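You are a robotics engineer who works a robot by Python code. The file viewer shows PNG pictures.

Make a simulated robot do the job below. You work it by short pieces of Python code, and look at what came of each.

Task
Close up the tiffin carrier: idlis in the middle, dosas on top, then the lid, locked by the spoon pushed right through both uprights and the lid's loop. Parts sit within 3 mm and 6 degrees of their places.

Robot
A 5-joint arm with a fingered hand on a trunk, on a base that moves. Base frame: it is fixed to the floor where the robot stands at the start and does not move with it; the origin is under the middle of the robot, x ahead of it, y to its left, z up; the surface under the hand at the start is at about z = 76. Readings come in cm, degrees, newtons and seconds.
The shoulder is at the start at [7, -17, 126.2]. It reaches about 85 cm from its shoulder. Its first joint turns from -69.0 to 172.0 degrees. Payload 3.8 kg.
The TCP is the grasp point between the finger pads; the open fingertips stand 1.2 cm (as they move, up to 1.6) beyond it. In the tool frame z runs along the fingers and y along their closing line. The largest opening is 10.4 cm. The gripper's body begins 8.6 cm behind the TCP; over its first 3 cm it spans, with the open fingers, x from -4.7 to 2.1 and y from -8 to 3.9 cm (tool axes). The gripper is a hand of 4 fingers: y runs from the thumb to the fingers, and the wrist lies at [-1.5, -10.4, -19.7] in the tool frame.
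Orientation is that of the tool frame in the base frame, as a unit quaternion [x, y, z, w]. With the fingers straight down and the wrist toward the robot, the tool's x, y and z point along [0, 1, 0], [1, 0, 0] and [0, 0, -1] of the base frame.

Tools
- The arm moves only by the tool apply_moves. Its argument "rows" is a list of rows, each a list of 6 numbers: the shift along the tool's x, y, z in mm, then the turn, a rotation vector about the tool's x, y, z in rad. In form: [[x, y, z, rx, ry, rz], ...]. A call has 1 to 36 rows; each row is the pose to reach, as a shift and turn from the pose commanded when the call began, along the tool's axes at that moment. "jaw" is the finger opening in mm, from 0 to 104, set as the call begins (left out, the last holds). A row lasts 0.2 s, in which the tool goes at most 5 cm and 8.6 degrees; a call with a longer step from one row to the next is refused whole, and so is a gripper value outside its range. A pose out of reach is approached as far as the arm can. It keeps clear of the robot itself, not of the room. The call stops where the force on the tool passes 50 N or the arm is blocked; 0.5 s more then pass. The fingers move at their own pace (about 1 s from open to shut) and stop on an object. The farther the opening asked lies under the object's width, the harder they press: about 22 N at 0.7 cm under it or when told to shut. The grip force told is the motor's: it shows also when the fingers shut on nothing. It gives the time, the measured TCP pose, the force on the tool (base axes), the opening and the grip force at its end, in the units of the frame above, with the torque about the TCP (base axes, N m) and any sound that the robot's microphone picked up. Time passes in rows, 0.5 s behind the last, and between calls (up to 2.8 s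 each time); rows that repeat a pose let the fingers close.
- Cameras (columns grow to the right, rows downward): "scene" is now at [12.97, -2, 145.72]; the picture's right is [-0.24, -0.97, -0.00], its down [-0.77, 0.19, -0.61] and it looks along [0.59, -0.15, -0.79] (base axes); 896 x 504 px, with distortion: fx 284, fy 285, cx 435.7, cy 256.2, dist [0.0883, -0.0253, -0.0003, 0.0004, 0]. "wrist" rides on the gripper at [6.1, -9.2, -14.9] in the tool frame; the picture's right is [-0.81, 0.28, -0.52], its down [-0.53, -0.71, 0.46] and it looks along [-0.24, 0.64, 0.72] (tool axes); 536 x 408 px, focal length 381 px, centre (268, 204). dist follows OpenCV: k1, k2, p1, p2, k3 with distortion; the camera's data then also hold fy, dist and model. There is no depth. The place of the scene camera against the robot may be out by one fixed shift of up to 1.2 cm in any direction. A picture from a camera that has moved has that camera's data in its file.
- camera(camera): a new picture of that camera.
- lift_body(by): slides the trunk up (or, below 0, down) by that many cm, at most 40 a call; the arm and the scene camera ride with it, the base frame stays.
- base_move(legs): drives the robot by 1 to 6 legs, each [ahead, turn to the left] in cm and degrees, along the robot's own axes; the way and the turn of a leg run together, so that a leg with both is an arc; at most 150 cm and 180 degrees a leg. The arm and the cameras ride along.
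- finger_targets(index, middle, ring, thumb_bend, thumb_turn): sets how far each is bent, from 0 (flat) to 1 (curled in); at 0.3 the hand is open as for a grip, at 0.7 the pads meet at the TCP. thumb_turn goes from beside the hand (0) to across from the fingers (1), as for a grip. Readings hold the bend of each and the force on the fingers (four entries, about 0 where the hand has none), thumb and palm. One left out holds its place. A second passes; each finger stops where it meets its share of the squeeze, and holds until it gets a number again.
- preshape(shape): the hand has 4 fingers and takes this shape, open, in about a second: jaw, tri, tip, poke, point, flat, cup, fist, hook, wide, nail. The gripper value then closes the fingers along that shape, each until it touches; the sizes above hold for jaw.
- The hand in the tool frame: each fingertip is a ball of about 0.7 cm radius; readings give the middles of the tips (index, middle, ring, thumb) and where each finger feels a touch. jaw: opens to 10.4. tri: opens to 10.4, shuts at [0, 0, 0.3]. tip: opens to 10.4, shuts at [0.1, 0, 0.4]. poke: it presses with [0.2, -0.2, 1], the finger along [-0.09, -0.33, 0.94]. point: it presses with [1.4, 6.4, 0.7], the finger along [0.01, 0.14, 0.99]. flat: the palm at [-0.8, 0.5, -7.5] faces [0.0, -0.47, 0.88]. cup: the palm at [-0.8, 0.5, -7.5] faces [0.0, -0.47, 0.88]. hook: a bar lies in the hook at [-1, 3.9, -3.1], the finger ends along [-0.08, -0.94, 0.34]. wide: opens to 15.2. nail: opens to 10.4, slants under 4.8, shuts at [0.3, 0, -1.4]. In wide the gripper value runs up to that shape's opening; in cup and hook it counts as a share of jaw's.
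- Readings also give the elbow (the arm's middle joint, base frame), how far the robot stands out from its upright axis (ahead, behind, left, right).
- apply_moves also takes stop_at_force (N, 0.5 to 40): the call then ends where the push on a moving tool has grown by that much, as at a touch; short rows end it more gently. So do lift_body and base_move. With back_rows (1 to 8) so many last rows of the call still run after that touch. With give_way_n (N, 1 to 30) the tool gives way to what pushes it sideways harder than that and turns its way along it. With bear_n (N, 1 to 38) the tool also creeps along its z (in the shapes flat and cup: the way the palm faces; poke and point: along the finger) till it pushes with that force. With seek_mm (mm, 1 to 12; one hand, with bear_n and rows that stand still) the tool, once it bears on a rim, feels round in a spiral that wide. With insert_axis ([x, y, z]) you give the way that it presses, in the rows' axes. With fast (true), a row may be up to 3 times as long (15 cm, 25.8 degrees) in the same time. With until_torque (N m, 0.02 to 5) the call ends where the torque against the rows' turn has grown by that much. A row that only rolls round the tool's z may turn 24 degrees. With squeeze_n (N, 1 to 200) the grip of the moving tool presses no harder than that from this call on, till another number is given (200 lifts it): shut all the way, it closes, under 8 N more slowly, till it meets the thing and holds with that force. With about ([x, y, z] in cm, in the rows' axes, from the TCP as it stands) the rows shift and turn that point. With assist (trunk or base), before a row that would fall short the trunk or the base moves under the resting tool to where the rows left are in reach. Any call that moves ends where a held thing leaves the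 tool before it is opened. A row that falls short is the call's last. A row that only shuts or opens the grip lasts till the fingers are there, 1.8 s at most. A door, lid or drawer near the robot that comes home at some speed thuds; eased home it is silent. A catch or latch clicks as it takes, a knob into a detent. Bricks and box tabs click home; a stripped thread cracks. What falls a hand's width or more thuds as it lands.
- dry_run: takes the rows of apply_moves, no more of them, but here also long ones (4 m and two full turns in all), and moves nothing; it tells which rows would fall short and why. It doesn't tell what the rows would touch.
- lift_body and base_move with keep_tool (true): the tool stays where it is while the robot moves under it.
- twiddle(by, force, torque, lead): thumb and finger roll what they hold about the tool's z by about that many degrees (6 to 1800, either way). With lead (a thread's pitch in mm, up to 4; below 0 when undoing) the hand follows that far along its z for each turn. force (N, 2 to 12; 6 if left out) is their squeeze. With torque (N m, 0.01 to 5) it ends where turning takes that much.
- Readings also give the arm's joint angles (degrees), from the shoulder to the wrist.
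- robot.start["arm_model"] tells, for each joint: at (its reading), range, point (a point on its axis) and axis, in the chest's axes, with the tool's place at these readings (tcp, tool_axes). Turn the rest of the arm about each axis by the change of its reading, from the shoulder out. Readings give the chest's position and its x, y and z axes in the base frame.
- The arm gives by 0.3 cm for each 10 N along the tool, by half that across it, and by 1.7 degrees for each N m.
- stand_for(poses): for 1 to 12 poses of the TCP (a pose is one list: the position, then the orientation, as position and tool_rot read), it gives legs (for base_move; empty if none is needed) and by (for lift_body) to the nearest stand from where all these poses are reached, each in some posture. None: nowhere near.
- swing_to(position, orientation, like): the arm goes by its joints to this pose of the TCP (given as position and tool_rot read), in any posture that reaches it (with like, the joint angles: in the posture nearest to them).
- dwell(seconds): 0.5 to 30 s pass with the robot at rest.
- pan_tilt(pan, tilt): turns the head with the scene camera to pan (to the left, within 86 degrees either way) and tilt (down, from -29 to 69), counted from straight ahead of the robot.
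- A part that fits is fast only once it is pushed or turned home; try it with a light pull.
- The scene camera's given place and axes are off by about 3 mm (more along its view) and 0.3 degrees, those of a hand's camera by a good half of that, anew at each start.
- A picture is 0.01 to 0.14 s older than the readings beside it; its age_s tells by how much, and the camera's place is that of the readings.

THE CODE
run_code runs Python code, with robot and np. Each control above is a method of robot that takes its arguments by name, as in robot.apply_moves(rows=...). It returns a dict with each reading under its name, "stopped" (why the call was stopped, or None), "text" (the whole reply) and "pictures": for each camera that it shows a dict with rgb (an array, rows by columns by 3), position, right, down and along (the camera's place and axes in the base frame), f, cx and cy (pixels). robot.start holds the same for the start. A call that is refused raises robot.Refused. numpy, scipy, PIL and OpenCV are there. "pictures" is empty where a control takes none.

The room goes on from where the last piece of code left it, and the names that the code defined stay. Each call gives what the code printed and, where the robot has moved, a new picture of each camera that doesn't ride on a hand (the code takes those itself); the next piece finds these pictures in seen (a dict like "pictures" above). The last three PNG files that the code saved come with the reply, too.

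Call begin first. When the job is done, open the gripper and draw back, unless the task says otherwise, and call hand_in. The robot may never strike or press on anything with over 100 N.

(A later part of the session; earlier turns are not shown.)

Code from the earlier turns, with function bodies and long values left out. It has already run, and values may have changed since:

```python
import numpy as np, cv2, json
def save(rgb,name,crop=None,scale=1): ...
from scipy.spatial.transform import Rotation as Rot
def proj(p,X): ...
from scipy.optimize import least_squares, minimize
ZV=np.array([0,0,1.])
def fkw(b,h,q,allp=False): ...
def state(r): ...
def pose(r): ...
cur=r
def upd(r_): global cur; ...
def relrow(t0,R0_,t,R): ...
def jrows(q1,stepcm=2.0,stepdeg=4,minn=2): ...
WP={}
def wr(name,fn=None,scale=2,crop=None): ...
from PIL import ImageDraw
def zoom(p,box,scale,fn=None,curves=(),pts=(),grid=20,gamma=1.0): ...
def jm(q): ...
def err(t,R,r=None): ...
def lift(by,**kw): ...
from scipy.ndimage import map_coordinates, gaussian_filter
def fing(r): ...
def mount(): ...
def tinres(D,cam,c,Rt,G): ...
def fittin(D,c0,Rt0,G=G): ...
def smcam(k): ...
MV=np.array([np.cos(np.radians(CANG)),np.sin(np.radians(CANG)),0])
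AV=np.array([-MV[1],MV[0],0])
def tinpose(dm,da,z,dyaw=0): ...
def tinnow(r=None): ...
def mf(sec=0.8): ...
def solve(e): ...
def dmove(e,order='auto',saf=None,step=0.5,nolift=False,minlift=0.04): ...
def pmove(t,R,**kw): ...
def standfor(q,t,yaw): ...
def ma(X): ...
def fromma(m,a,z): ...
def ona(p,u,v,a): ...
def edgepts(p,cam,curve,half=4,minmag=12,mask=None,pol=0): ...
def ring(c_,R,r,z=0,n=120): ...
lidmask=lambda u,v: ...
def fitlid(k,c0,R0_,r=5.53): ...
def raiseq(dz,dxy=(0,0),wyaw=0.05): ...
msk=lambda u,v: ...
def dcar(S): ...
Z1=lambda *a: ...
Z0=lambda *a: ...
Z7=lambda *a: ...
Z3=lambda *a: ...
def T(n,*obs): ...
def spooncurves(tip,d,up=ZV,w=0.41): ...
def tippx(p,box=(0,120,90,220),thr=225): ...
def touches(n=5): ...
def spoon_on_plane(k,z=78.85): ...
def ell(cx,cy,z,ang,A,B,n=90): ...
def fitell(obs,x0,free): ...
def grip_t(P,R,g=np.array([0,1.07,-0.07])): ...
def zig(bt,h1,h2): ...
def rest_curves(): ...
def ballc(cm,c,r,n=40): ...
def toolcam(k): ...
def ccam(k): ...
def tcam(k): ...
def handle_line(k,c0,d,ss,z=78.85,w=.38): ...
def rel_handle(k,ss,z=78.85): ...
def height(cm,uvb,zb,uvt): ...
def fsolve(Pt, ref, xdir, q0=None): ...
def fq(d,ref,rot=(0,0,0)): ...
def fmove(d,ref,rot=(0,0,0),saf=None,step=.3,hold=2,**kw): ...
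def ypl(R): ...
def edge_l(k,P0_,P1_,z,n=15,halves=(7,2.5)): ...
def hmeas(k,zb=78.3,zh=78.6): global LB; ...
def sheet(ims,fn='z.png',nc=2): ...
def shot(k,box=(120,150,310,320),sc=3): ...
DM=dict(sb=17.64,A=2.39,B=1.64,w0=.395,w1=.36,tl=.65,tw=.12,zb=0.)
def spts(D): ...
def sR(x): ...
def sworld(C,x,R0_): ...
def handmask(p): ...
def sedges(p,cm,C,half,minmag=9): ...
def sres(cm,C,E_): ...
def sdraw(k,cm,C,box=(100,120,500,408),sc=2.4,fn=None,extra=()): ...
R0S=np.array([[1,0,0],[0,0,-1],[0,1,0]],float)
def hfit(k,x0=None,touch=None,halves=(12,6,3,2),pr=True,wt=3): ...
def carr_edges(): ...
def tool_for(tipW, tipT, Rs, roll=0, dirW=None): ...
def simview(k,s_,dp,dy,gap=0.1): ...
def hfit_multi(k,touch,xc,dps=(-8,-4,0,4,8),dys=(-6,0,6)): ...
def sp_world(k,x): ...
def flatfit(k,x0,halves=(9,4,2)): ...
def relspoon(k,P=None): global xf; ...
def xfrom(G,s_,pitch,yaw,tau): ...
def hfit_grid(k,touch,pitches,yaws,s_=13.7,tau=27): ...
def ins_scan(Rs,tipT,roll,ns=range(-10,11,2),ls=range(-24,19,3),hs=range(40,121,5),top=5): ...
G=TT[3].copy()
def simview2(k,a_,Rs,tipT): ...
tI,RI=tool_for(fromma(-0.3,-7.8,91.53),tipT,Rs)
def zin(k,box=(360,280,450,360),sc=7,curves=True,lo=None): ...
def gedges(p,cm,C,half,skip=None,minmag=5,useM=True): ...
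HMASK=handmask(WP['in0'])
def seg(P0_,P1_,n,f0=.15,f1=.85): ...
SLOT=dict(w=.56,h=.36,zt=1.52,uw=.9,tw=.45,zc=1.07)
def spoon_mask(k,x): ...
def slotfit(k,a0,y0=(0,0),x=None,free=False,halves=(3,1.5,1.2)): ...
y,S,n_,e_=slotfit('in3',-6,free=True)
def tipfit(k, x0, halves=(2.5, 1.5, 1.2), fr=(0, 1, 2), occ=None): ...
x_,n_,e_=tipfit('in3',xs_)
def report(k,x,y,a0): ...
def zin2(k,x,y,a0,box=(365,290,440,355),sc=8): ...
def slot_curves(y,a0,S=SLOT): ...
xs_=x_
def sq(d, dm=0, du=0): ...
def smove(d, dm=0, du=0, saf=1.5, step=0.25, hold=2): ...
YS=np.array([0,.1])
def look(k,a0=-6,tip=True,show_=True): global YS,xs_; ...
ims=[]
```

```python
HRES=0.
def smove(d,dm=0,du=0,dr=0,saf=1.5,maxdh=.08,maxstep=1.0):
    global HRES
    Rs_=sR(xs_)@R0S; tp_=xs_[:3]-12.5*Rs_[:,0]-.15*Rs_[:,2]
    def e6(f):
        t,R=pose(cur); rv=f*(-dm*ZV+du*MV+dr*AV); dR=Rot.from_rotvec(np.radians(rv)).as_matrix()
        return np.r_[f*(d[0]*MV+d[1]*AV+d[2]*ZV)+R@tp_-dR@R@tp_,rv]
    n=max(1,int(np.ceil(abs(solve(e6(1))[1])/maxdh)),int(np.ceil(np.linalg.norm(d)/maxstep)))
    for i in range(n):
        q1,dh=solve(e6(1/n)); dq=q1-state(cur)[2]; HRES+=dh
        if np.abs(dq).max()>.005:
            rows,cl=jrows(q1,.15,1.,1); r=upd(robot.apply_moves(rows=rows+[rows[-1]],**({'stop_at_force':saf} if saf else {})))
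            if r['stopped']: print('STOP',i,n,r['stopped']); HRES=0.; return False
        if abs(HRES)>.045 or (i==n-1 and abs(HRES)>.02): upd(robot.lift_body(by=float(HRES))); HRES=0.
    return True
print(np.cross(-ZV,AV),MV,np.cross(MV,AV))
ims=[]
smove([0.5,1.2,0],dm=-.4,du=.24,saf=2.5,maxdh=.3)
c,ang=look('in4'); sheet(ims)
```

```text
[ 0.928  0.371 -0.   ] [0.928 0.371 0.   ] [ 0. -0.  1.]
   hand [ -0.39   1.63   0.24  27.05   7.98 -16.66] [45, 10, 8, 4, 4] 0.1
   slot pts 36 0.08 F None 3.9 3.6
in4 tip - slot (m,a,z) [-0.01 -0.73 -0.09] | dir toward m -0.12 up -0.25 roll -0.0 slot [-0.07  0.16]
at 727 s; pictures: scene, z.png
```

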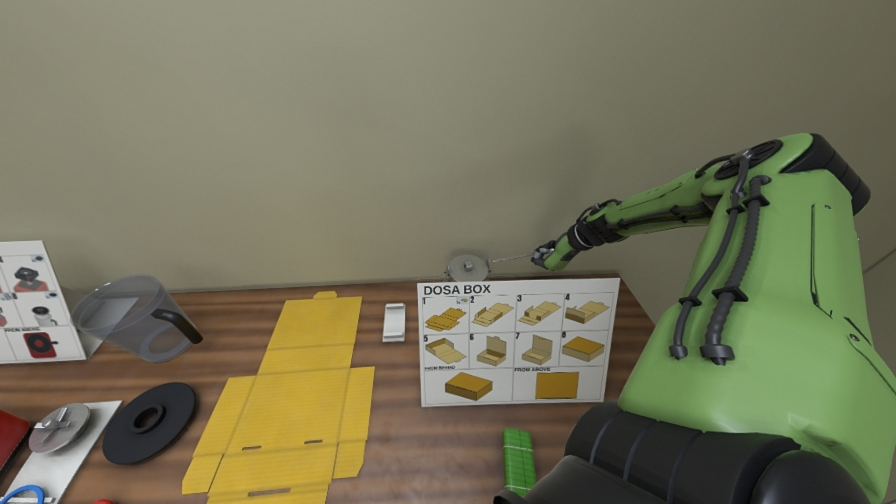

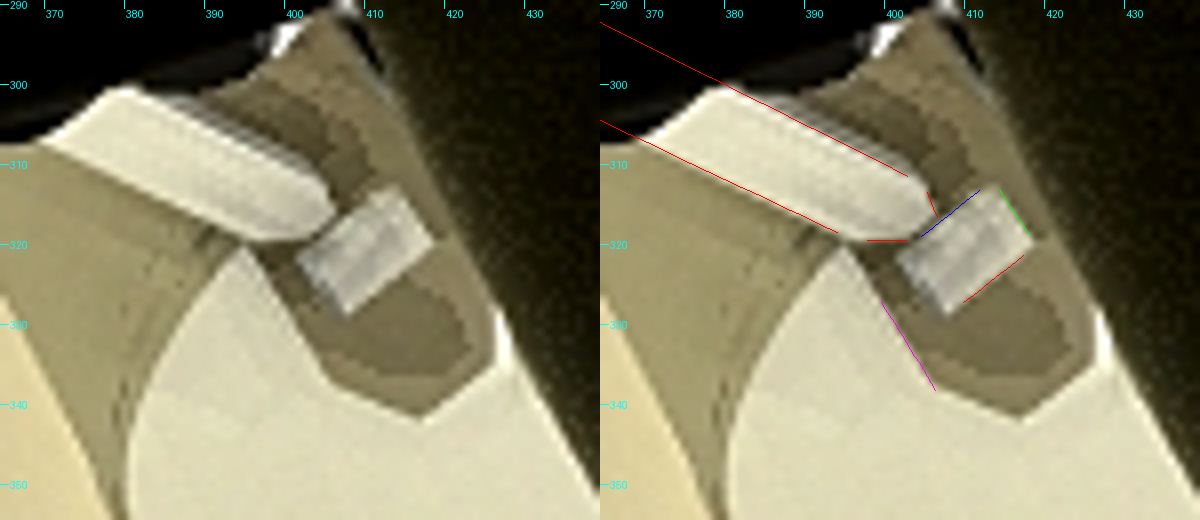

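```python
ims=[]
f0=mf(1.5); print(f0)
smove([0.02,0.45,0.06]); c,ang=look('in5')
smove([0,0.25,0]); f=mf(1); c,ang=look('in6'); print('Fa',(f-f0)@AV)
sheet(ims)
```

```text
[ 0.11 -0.21 -0.34]
   hand [ -0.39   1.63   0.25  27.05   8.02 -16.71] [46, 10, 8, 3, 4] 0.1
   slot pts 34 0.09 F None 3.9 3.6
in5 tip - slot (m,a,z) [-0.08 -0.32 -0.03] | dir toward m -0.21 up -0.14 roll 0.1 slot [0.03 0.12]
   hand [ -0.39   1.63   0.25  27.05   8.07 -16.77] [46, 10, 8, 3, 2] 0.12
   slot pts 27 0.08 F [-0.2, 0.02, -0.49] 3.9 3.7
in6 tip - slot (m,a,z) [-0.03  0.03  0.02] | dir toward m 0.04 up -0.09 roll 0.1 slot [-0.03  0.18]
Fa 0.32867576920318287
at 735 s; pictures: scene, z.png
```

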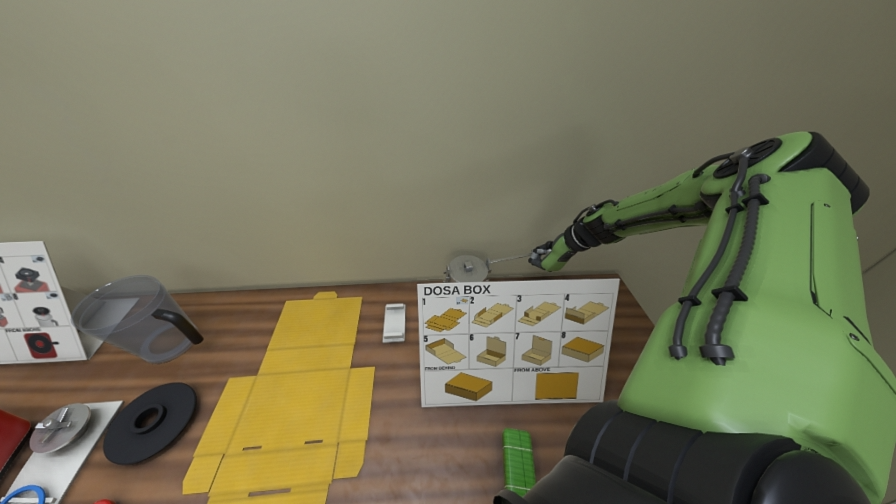

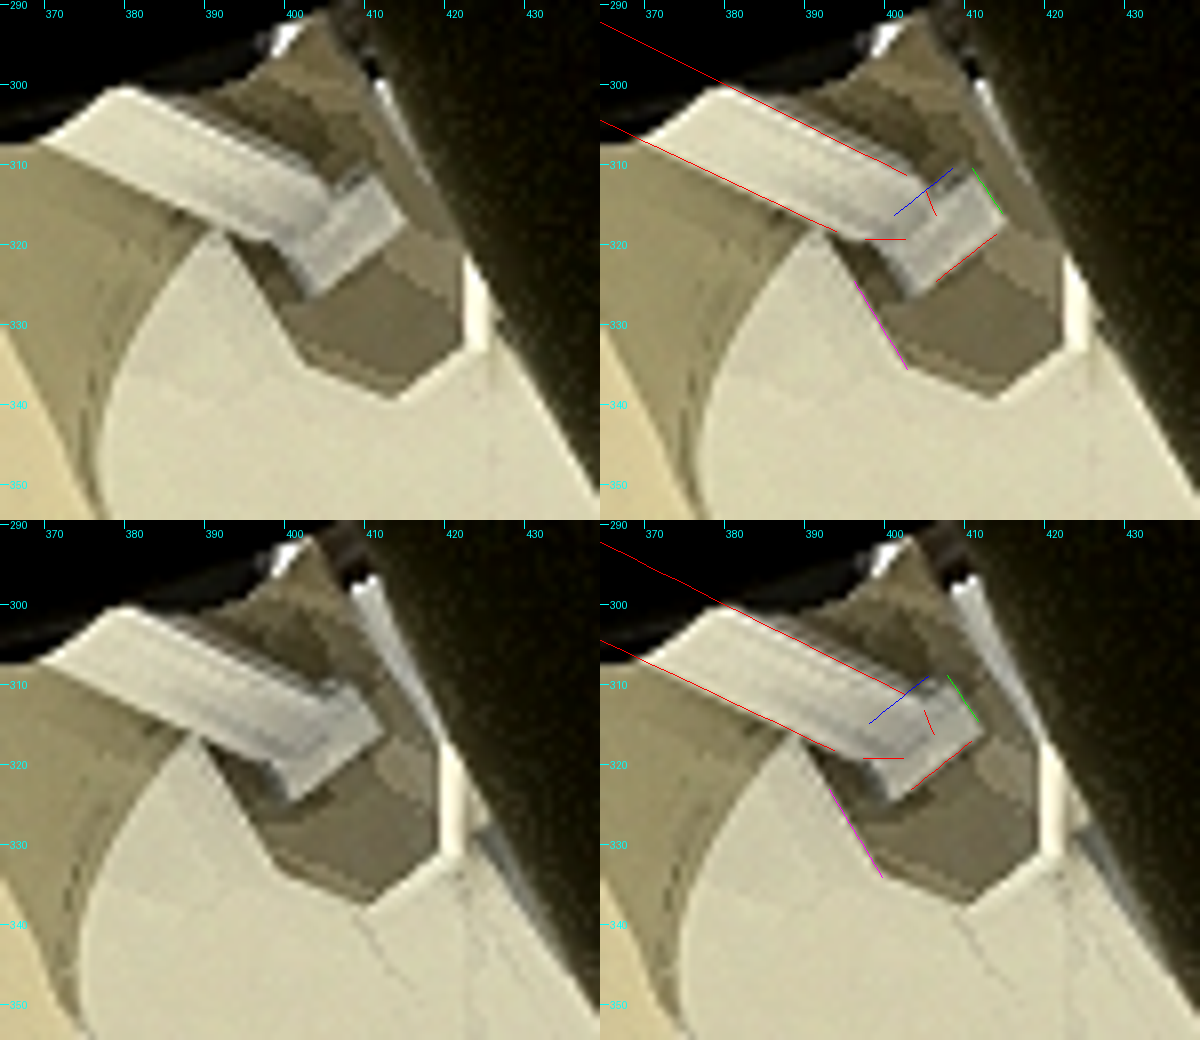

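```python
ims=[]
smove([0.02,0.3,0]); f=mf(1); c,ang=look('in7',tip=False); print('Fa',(f-f0)@AV,cur['fingertips'][0],cur['fingertips'][3])
if (f-f0)@AV>-.5:
    smove([0,0.5,0]); f=mf(1); c,ang=look('in8',tip=False); print('Fa',(f-f0)@AV,cur['fingertips'][0],cur['fingertips'][3])
sheet(ims)
```

```text
slot pts 9 0.12 F [0.04, 0.06, -0.31] 3.9 3.6
in7 tip - slot (m,a,z) [-0.01  0.31 -0.87] | dir toward m -0.02 up -0.31 roll 0.2 slot [0.03 0.93]
Fa 0.2766869217463631 [0.78, 1.93, 0.5] [0.31, 0.75, -0.32]
numpy/_core/fromnumeric.py:3860: RuntimeWarning: Mean of empty slice.
  return _methods._mean(a, axis=axis, dtype=dtype,
numpy/_core/_methods.py:144: RuntimeWarning: invalid value encountered in scalar divide
  ret = ret.dtype.type(ret / rcount)
   slot pts 0 nan F [-0.18, -0.01, -0.37] 3.9 3.7
in8 tip - slot (m,a,z) [  0.01   0.95 -33.14] | dir toward m -0.11 up -0.30 roll 0.0 slot [-0.01 33.29]
Fa 0.2933938376857508 [0.78, 1.93, 0.5] [0.31, 0.75, -0.32]
at 741 s; pictures: scene, z.png
```

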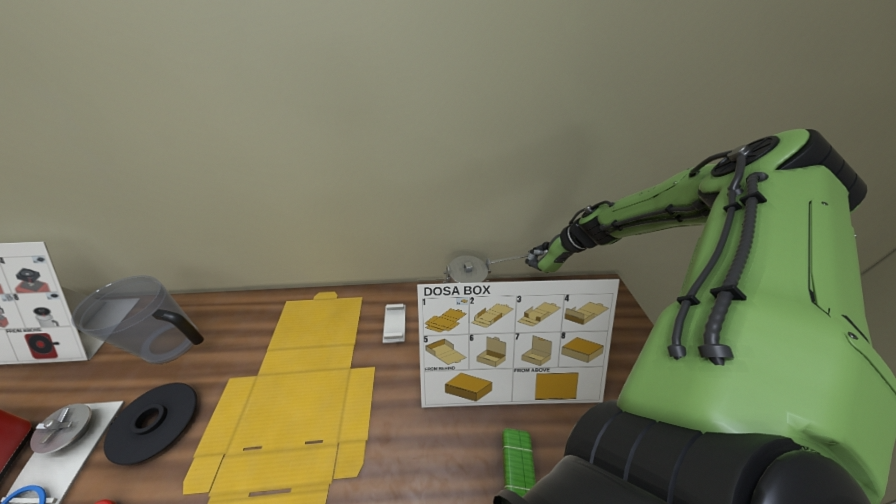

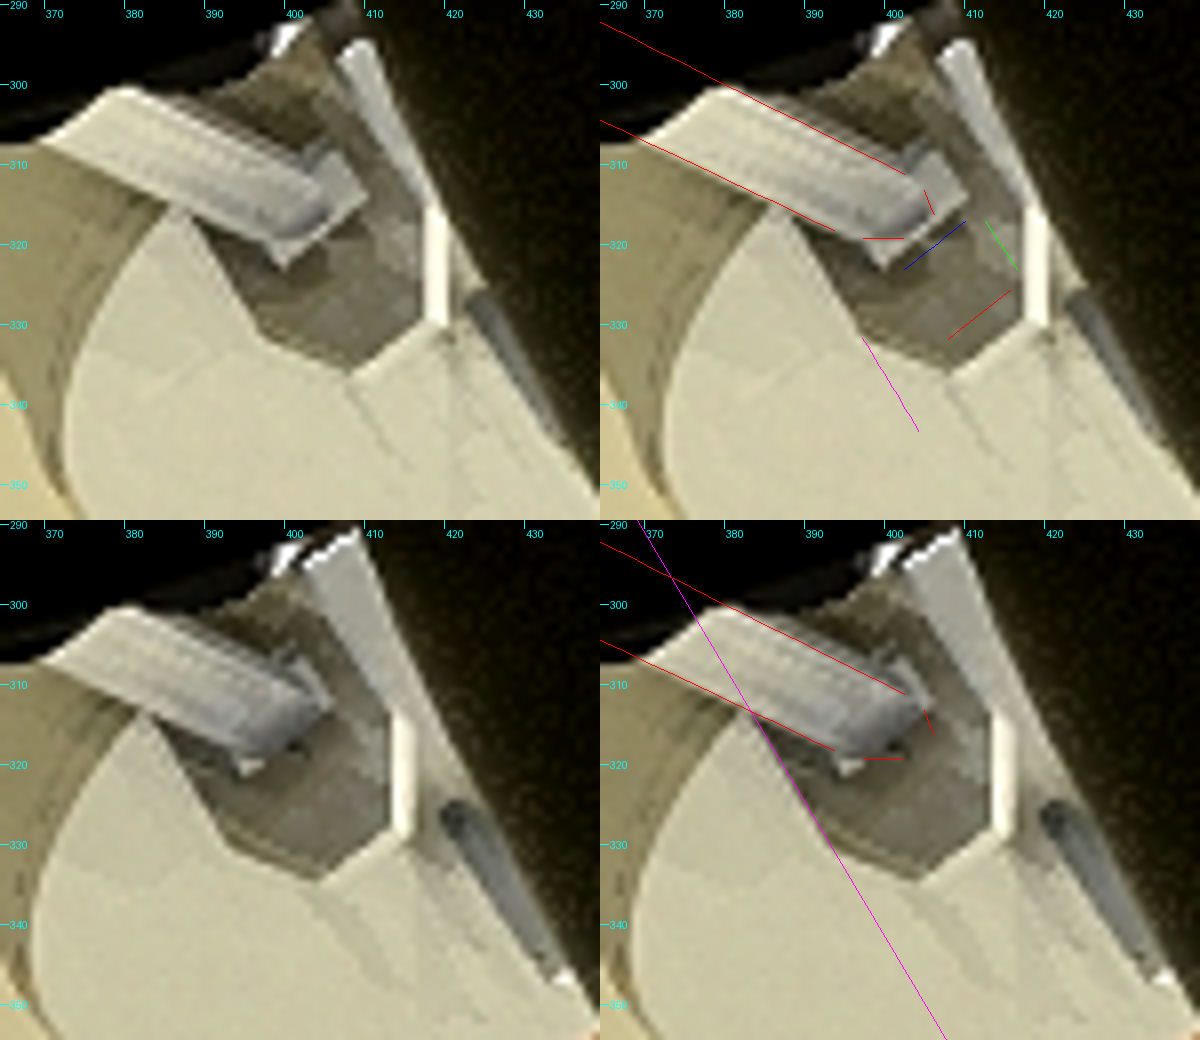

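```python
YS=np.array([-.01,.14])
def where(k):
    wr(k); tip_,Rw=sp_world(k,xs_); c=ma(tip_-.15*Rw[:,2])-[.12+YS[0],0,91.38+YS[1]]; d=-Rw[:,0]
    ang=np.degrees([np.arcsin(d@MV),np.arcsin(d[2]),np.arcsin(Rw[:,2]@MV)]); at1=c-(c[1]+5.86)*np.array([d@MV,1,d[2]])
    print(k,'tip',c.round(2),'at slot1',at1[[0,2]].round(2),'dir',ang.round(2),'F',(np.array(cur.get('mean force') or cur['ft_force'])).round(2),cur['finger forces'][0],cur['finger forces'][4]); return c,ang
ims=[]; c,ang=where('in9')
for i in range(4):
    ok=smove([-.5*c[0],0.92,-.5*c[2]],dm=-.5*ang[0],du=-.5*ang[1]); mf(.6); c,ang=where(f'io{i}')
    ims.append(zin(f'io{i}',box=(350,280,450,360),sc=6,curves=False))
    if not ok: break
sheet(ims)
```

```text
in9 tip [ 0.01 -5.05  0.01] at slot1 [0.01 0.02] dir [-0.11 -0.3   0.03] F [-0.18 -0.01 -0.37] 3.9 3.7
io0 tip [ 0.02 -4.26  0.01] at slot1 [0.03 0.01] dir [-0.15 -0.09  0.17] F [ 0.09  0.16 -0.52] 3.8 3.6
io1 tip [-0.13 -3.4   0.04] at slot1 [-0.13  0.03] dir [-0.01  0.32 -0.1 ] F [-0.04 -0.25 -0.46] 3.9 3.6
io2 tip [ 0.01 -2.41  0.15] at slot1 [0.01 0.13] dir [-0.09  0.28 -0.14] F [-0.09  0.02 -0.72] 4.0 3.5
io3 tip [-0.04 -1.51 -0.07] at slot1 [-0.03 -0.06] dir [-0.13 -0.12 -0.04] F [ 0.01  0.09 -0.33] 3.9 3.6
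at 755 s; pictures: scene, z.png
```

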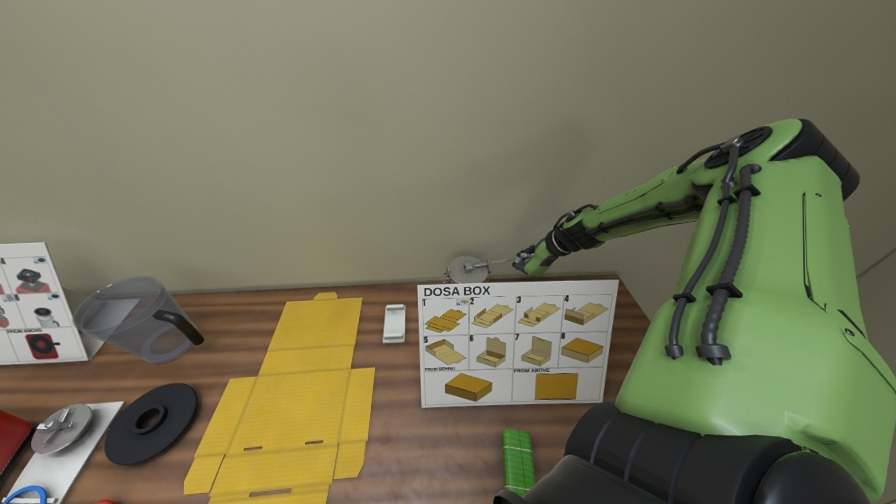

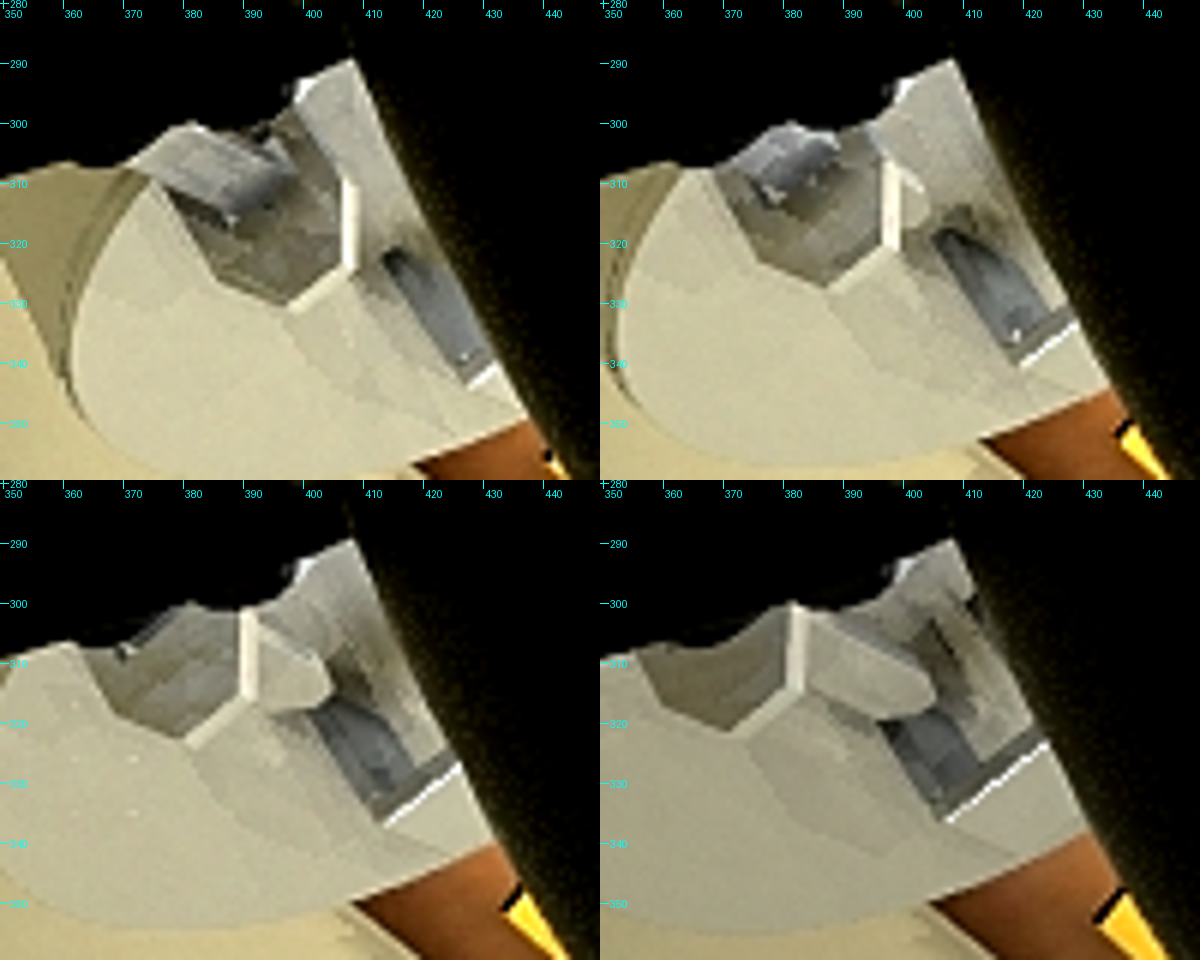

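```python
occ=np.zeros((408,536),bool); occ[280:330,340:385]=True
x_,n_,e_=tipfit('io3',xs_,occ=occ); print(xs_.round(2),x_.round(2),n_,e_)
tip_,Rw=sp_world('io3',x_); print(ma(tip_-.15*Rw[:,2])-[.12+YS[0],0,91.38+YS[1]])
def loop_curves(dm=0,dz=0,a0=-.85):
    F=lambda m_,z_:fromma(.12+dm+m_,a0,z_+dz)
    return [np.array([F(m_,z_) for m_,z_ in((-.95,90.37),(-.95,92.1),(.95,92.1),(.95,90.37))]),np.array([F(m_,z_) for m_,z_ in((-.65,90.37),(-.65,91.8),(.65,91.8),(.65,90.37))])]
def zin3(k,x,curves,box=(365,285,445,355),sc=7.5):
    cm=dict(ccam(k)); tc=tcam(k); a=np.asarray(cm['rgb']).astype(float); sub=a[box[1]:box[3],box[0]:box[2]]; l0,l1=np.percentile(sub,45)*.5,np.percentile(sub,99)
    cm['rgb']=np.clip((a-l0)/(l1-l0)*255,0,255); im0=zoom(cm,box,sc,None,grid=10); im=zoom(cm,box,sc,None,curves=curves,grid=10); d=ImageDraw.Draw(im)
    for c_ in sworld(spts(DM),x,R0S)[1:]: d.line([((u+.5-box[0])*sc,(v+.5-box[1])*sc) for u,v in proj(tc,c_)],fill='blue')
    return [im0,im]
sheet(zin3('io3',x_,loop_curves(0,.14)))
```

```text
[ -0.39   1.63   0.25  27.05   8.07 -16.77] [ -0.39   1.63   0.25  27.05   8.16 -16.93] [47, 5, 6, 4, 4] 0.11088038803341195
[-0.035 -1.508 -0.113]
at 755 s; pictures: z.png
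```

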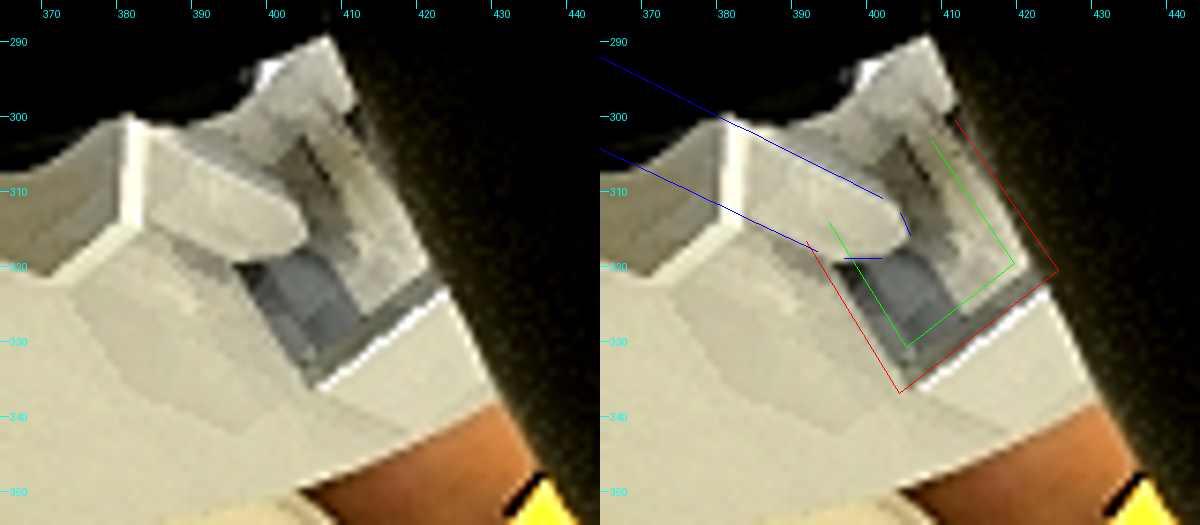

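```python
xs_=x_; ims=[]; c=np.array([-.035,-1.5,-.09]); ang=np.array([-.13,-.25,0])
for i,da in enumerate((0.6,0.5,1.0,1.0,1.0,1.0)):
    ok=smove([-.4*(c[0]+.03),da,-.4*c[2]],dm=-.4*ang[0],du=-.4*ang[1]); f=mf(.6); c,ang=where(f'ip{i}')
    ims.append(zin(f'ip{i}',box=(350,280,450,360),sc=5.5,curves=False))
    if not ok or (f-f0)@AV<-.7: break
sheet(ims)
```

```text
ip0 tip [ 0.16 -0.92 -0.11] at slot1 [ 0.13 -0.09] dir [ 0.39 -0.29  0.01] F [ 0.13 -0.24 -0.56] 4.0 3.6
ip1 tip [-0.07 -0.48 -0.07] at slot1 [-0.07 -0.04] dir [ 0.01 -0.3   0.09] F [ 0.27 -0.34 -0.13] 3.9 3.6
ip2 tip [-0.01  0.59  0.2 ] at slot1 [0.   0.17] dir [-0.15  0.27  0.04] F [-0.07  0.32 -0.14] 3.8 3.5
ip3 tip [-0.06  1.54  0.07] at slot1 [-0.07  0.04] dir [0.06 0.22 0.08] F [ 0.25  0.16 -0.46] 4.0 3.6
ip4 tip [ 0.06  2.5  -0.13] at slot1 [ 0.03 -0.08] dir [ 0.16 -0.39  0.17] F [ 0.22  0.39 -0.62] 3.9 3.5
ip5 tip [ 0.03  3.61 -0.02] at slot1 [ 0.01 -0.04] dir [0.12 0.14 0.04] F [ 0.11 -0.23 -0.72] 3.9 3.5
at 775 s; pictures: scene, z.png
```

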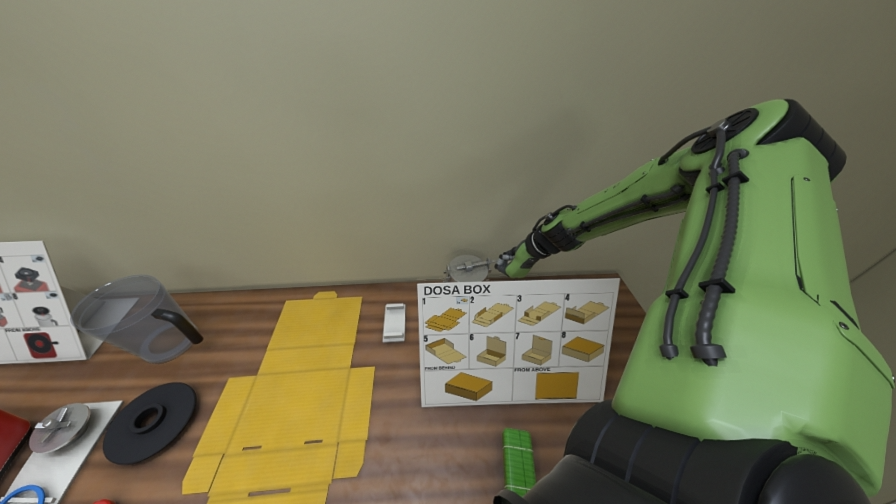

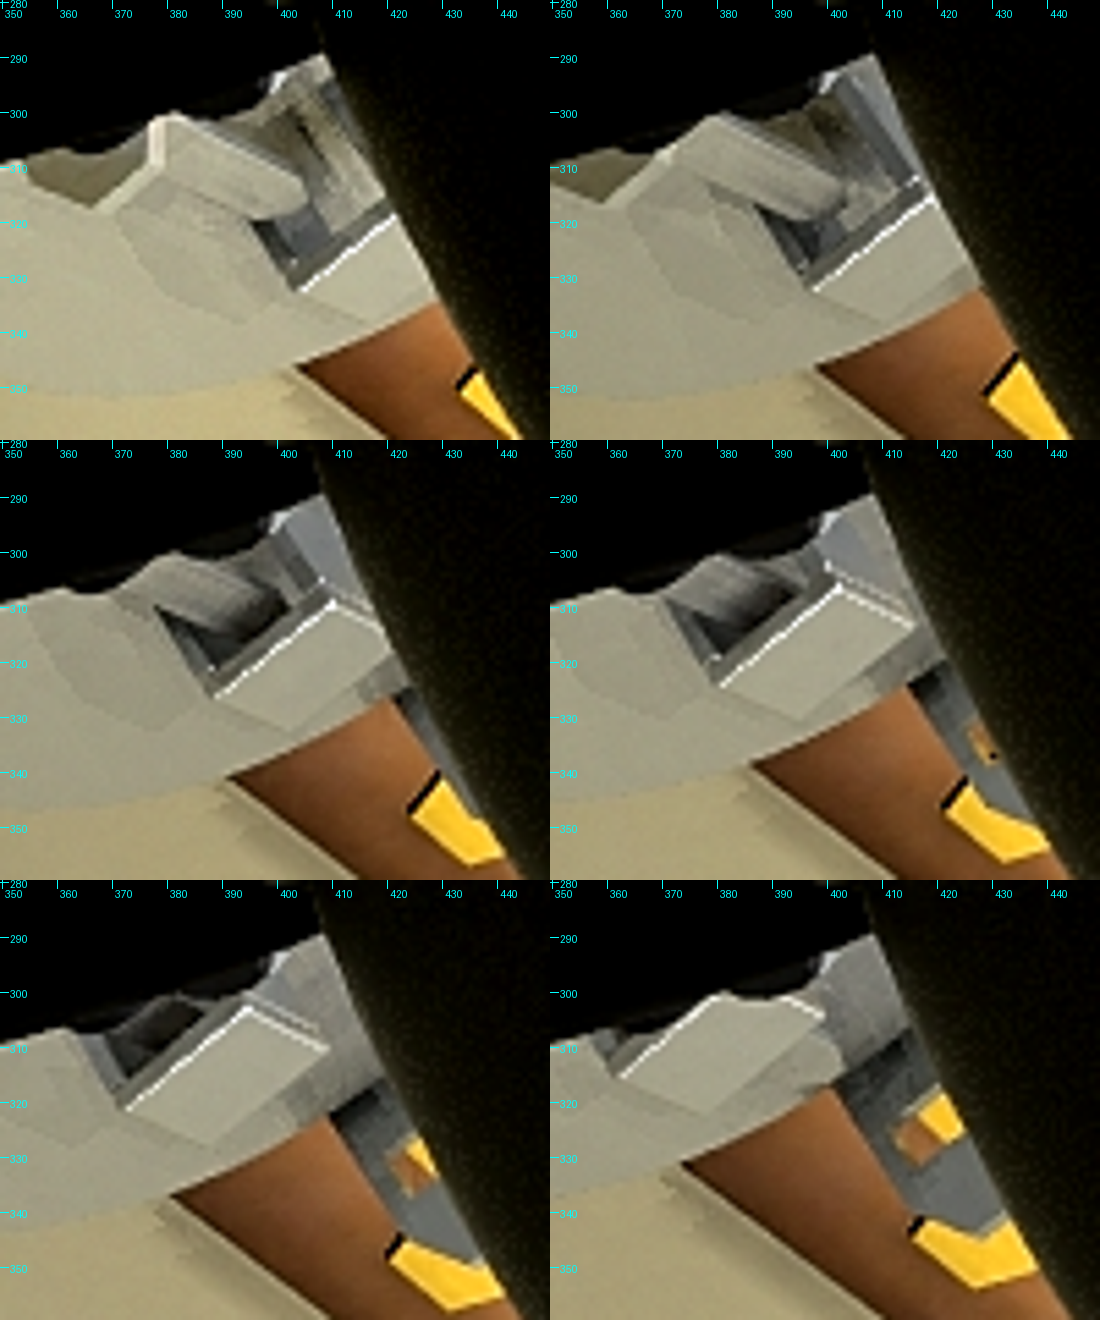

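```python
occ=np.zeros((408,536),bool); occ[280:330,340:394]=True
def bowlfit(k,x0):
    o_=np.zeros((408,536),bool); o_[:,300:]=True; return tipfit(k,x0,occ=o_,halves=(3,2,1.2))
for k in('in6','io3','ip1','ip2','ip3','ip4','ip5'):
    x_,n_,e_=bowlfit(k,xs_); Rs_=sR(x_)@R0S; print(k,x_.round(2),n_,round(e_,2),proj(tcam(k),(x_[:3]-12.5*Rs_[:,0])[None]).round(1))
y2,S,n2,e2=slotfit('ip5',5.72,YS,x=x_); print(y2,n2,e2)
sheet(zin3('ip5',x_,slot_curves(y2,5.72)))
save(WP['ip5']['rgb'],'w.png',None,2)
```

```text
in6 [ -0.41   1.63   0.24  27.03   7.65 -16.4 ] [47, 0, 0, 0, 0] 0.11 [[407.1 319. ]]
io3 [ -0.4    1.63   0.24  27.03   7.81 -16.6 ] [47, 0, 0, 0, 0] 0.12 [[406.4 318.5]]
ip1 [ -0.4    1.63   0.25  27.09   8.38 -16.75] [46, 0, 0, 0, 0] 0.1 [[404.5 318.9]]
ip2 [ -0.39   1.65   0.26  26.99   8.43 -17.87] [47, 0, 0, 0, 0] 0.1 [[403.1 315.4]]
ip3 [ -0.38   1.64   0.26  27.08   8.71 -17.36] [50, 0, 0, 0, 0] 0.14 [[402.8 317.3]]
ip4 [ -0.39   1.64   0.26  27.06   8.64 -17.48] [49, 0, 0, 0, 0] 0.1 [[402.9 316.8]]
ip5 [ -0.38   1.65   0.26  27.03   8.87 -18.1 ] [50, 0, 0, 0, 0] 0.15 [[401.5 315.2]]
[0.039 0.076] 31 0.09746971675592495
at 775 s; pictures: z.png, w.png
```

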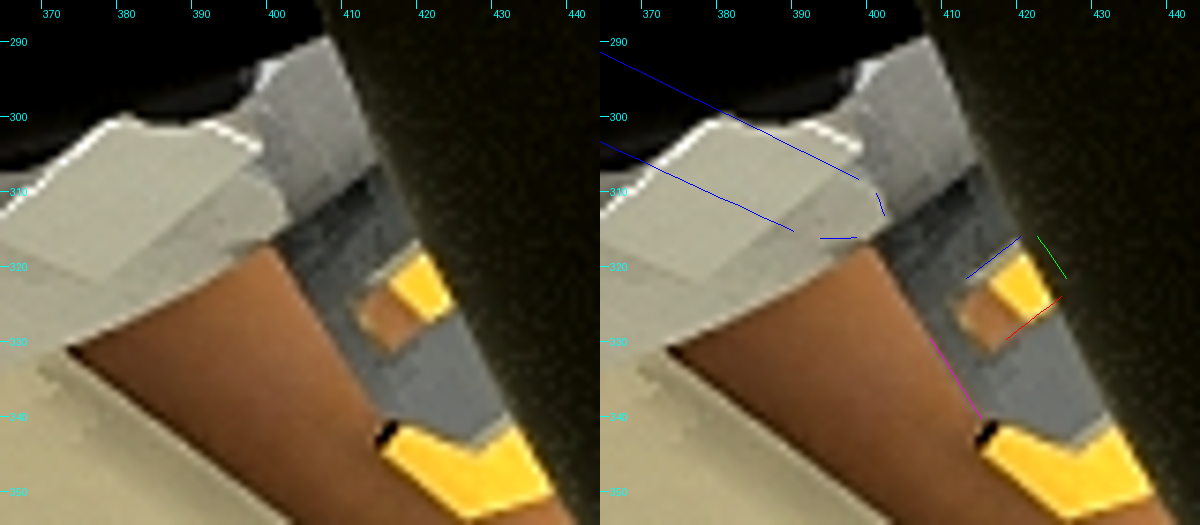

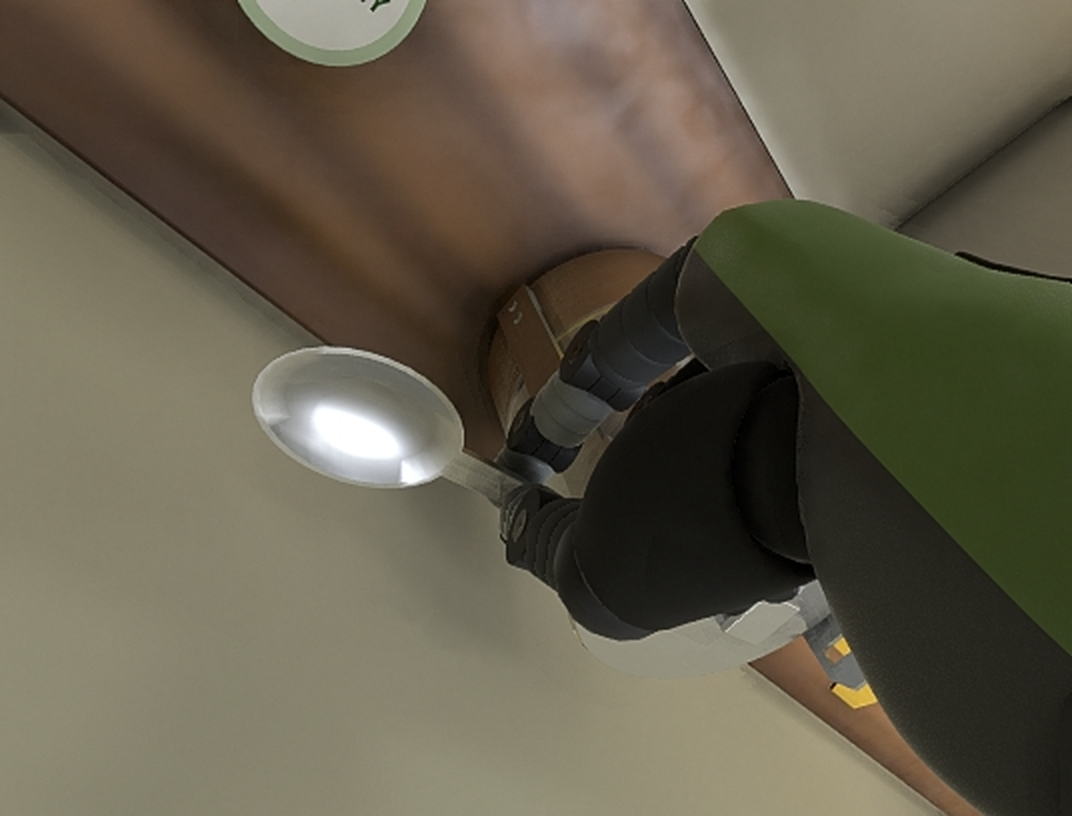

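```python
XFREE=xs_.copy()
smove([0,0,-.15],du=0.4); mf(.5); where('iq0'); x_,n_,e_=bowlfit('iq0',xs_); print(x_.round(2))
smove([0,1.1,0]); f=mf(.6); where('iq1'); x_,n_,e_=bowlfit('iq1',xs_); print(x_.round(2))
occ=np.zeros((408,536),bool); occ[280:330,340:384]=True
x_,n_,e_=tipfit('iq1',x_,occ=occ,halves=(3,2,1.2)); print(x_.round(2),n_,e_)
y2,S,n2,e2=slotfit('iq1',5.72,y2,x=x_); print(y2,n2,e2); report('iq1',x_,y2,5.72)
sheet(zin3('iq1',x_,slot_curves(y2,5.72)))
```

```text
iq0 tip [ 0.07  3.44 -0.15] at slot1 [ 0.04 -0.15] dir [0.2  0.01 0.07] F [ 0.2   0.05 -0.56] 4.0 3.6
[ -0.38   1.65   0.26  27.03   8.89 -18.13]
iq1 tip [ 0.04  4.59 -0.22] at slot1 [ 0.02 -0.24] dir [0.14 0.09 0.12] F [-0.2  -0.18 -0.2 ] 4.0 3.7
[ -0.37   1.65   0.26  27.04   8.97 -18.15]
[ -0.39   1.65   0.26  27.03   8.67 -17.81] [50, 3, 1, 4, 4] 0.15318621937345847
[0.027 0.123] 39 0.08655844600119947
iq1 tip - slot (m,a,z) [ 0.07 -1.13 -0.43] | dir toward m 0.43 up -0.87 roll 0.1 slot [0.03 0.12]
at 786 s; pictures: scene, z.png
```

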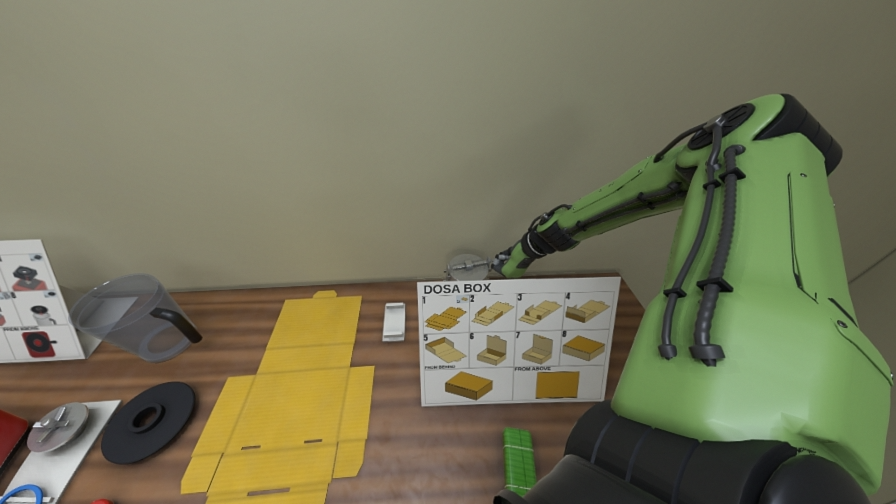

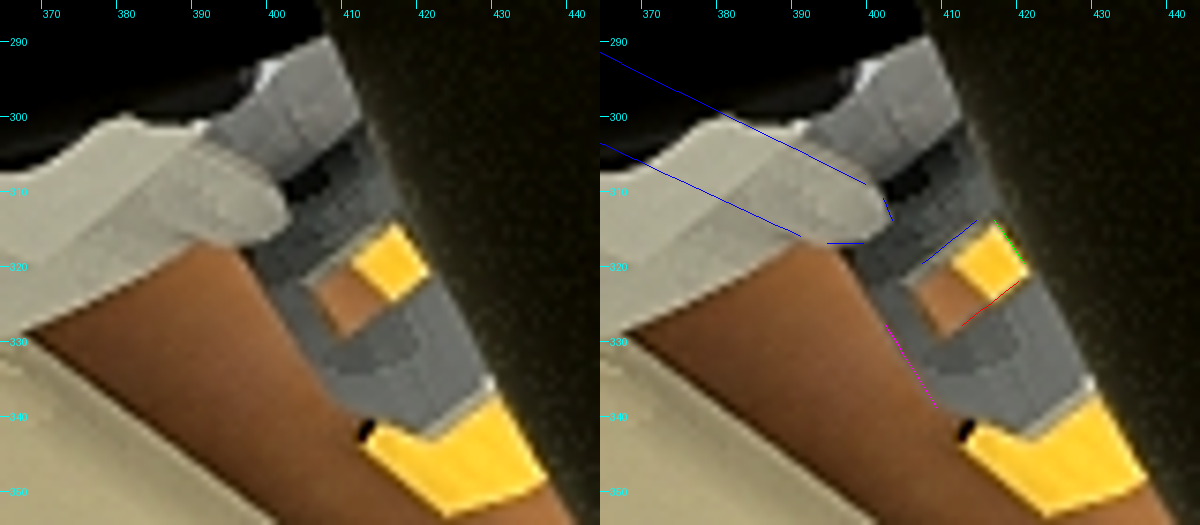

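```python
xs_=x_; YS2=y2.copy()
def look2(k):
    global xs_,YS2
    wr(k); occ=np.zeros((408,536),bool); occ[280:330,340:376]=True
    x,n_,e_=tipfit(k,xs_,occ=occ,halves=(3,2,1.2)); print('   hand',x.round(2),n_,round(e_,2)); xs_=x
    y,S,n2,e2=slotfit(k,5.72,YS2,halves=(2,1.3,1.2)); print('   slot pts',n2,round(e2,2),'F',cur.get('mean force'),cur['finger forces'])
    if n2>20: YS2=y
    ims.extend(zin3(k,xs_,slot_curves(YS2,5.72))); return report(k,xs_,YS2,5.72)
ims=[]
smove([-.06,0.2,.42],dm=-.35,du=1.65); mf(.6); c,ang=look2('iq2')
smove([-c[0],0.45,-c[2]],du=-c[2]/.19,dm=-c[0]/.19); mf(.6); c,ang=look2('iq3')
sheet(ims)
```

```text
hand [ -0.39   1.65   0.26  27.02   8.77 -17.98] [50, 6, 1, 4, 4] 0.16
   slot pts 32 0.09 F [-0.1, 0.47, -0.58] [3.9, 0.0, 0.1, 0.0, 3.6, 0.0]
iq2 tip - slot (m,a,z) [-0.03 -0.95  0.09] | dir toward m 0.16 up 0.98 roll 0.0 slot [0.03 0.03]
   hand [ -0.4    1.65   0.26  27.03   8.57 -17.59] [50, 7, 1, 3, 4] 0.23
   slot pts 31 0.09 F [-0.16, 0.05, -0.1] [3.9, 0.0, 0.0, 0.0, 3.6, 0.1]
iq3 tip - slot (m,a,z) [-0.06 -0.37  0.1 ] | dir toward m 0.06 up 1.08 roll 0.3 slot [0.03 0.12]
at 797 s; pictures: scene, z.png
```

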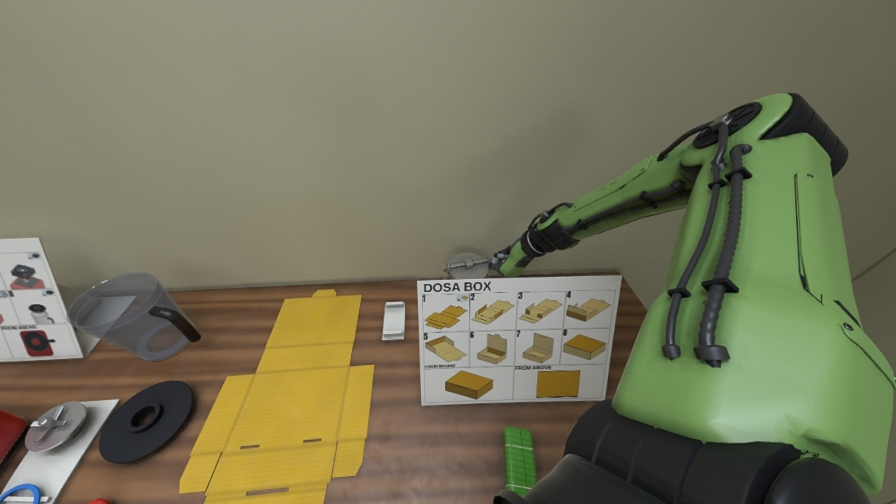

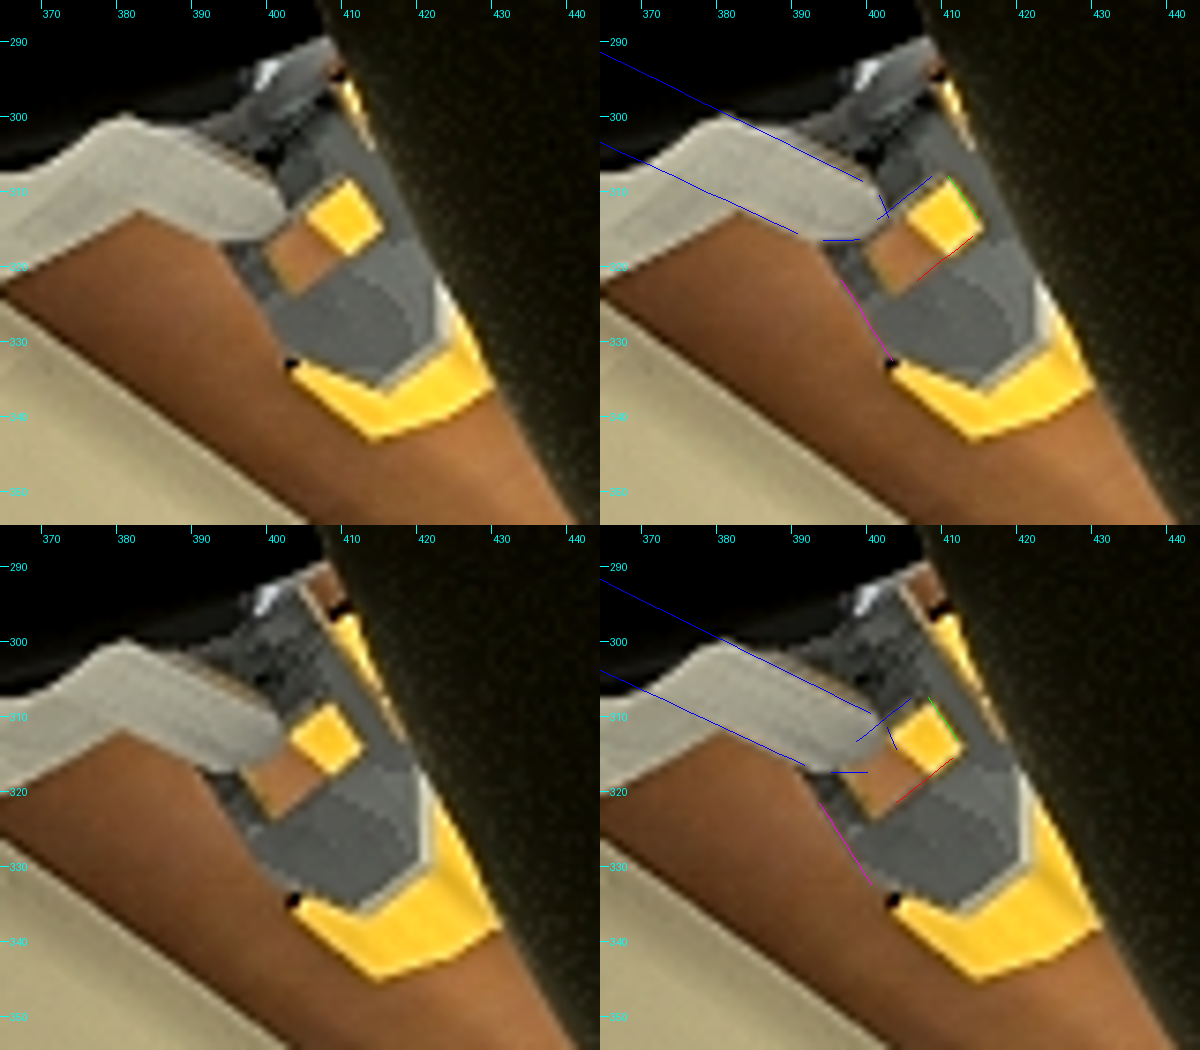

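```python
xs_=np.array([-0.39,1.65,0.26,27.02,8.75,-17.95]); ims=[]
for i,da in enumerate((0.3,0.25,0.25)):
    ok=smove([0.01,da,0]); f=mf(1); wr(f'ir{i}'); x_,n_,e_=bowlfit(f'ir{i}',xs_); print(x_.round(2),'Fa',((f-f0)@AV).round(2),cur['finger forces'],cur['fingertips'][0],cur['fingertips'][3]); report(f'ir{i}',xs_,YS2,5.72)
    ims.append(zin3(f'ir{i}',xs_,[])[0])
    if not ok or (f-f0)@AV<-.6: break
sheet(ims)
```

```text
[ -0.37   1.64   0.27  27.16   9.76 -17.99] Fa 0.38 [3.9, 0.0, 0.0, 0.0, 3.7, 0.0] [0.78, 1.93, 0.5] [0.31, 0.75, -0.32]
ir0 tip - slot (m,a,z) [-0.04 -0.27  0.07] | dir toward m 0.22 up 0.56 roll 0.3 slot [0.03 0.12]
[ -0.38   1.65   0.26  27.04   8.98 -18.03] Fa 0.35 [3.9, 0.0, 0.0, 0.1, 3.6, 0.0] [0.78, 1.93, 0.5] [0.31, 0.75, -0.32]
ir1 tip - slot (m,a,z) [0.08 0.04 0.  ] | dir toward m 0.41 up 0.56 roll 0.3 slot [0.03 0.12]
[ -0.38   1.65   0.26  27.05   9.   -18.04] Fa 0.38 [3.9, 0.1, 0.0, 0.0, 3.5, 0.0] [0.78, 1.93, 0.5] [0.31, 0.75, -0.32]
ir2 tip - slot (m,a,z) [-0.03  0.28  0.01] | dir toward m 0.11 up 0.62 roll 0.1 slot [0.03 0.12]
at 804 s; pictures: scene, z.png
```

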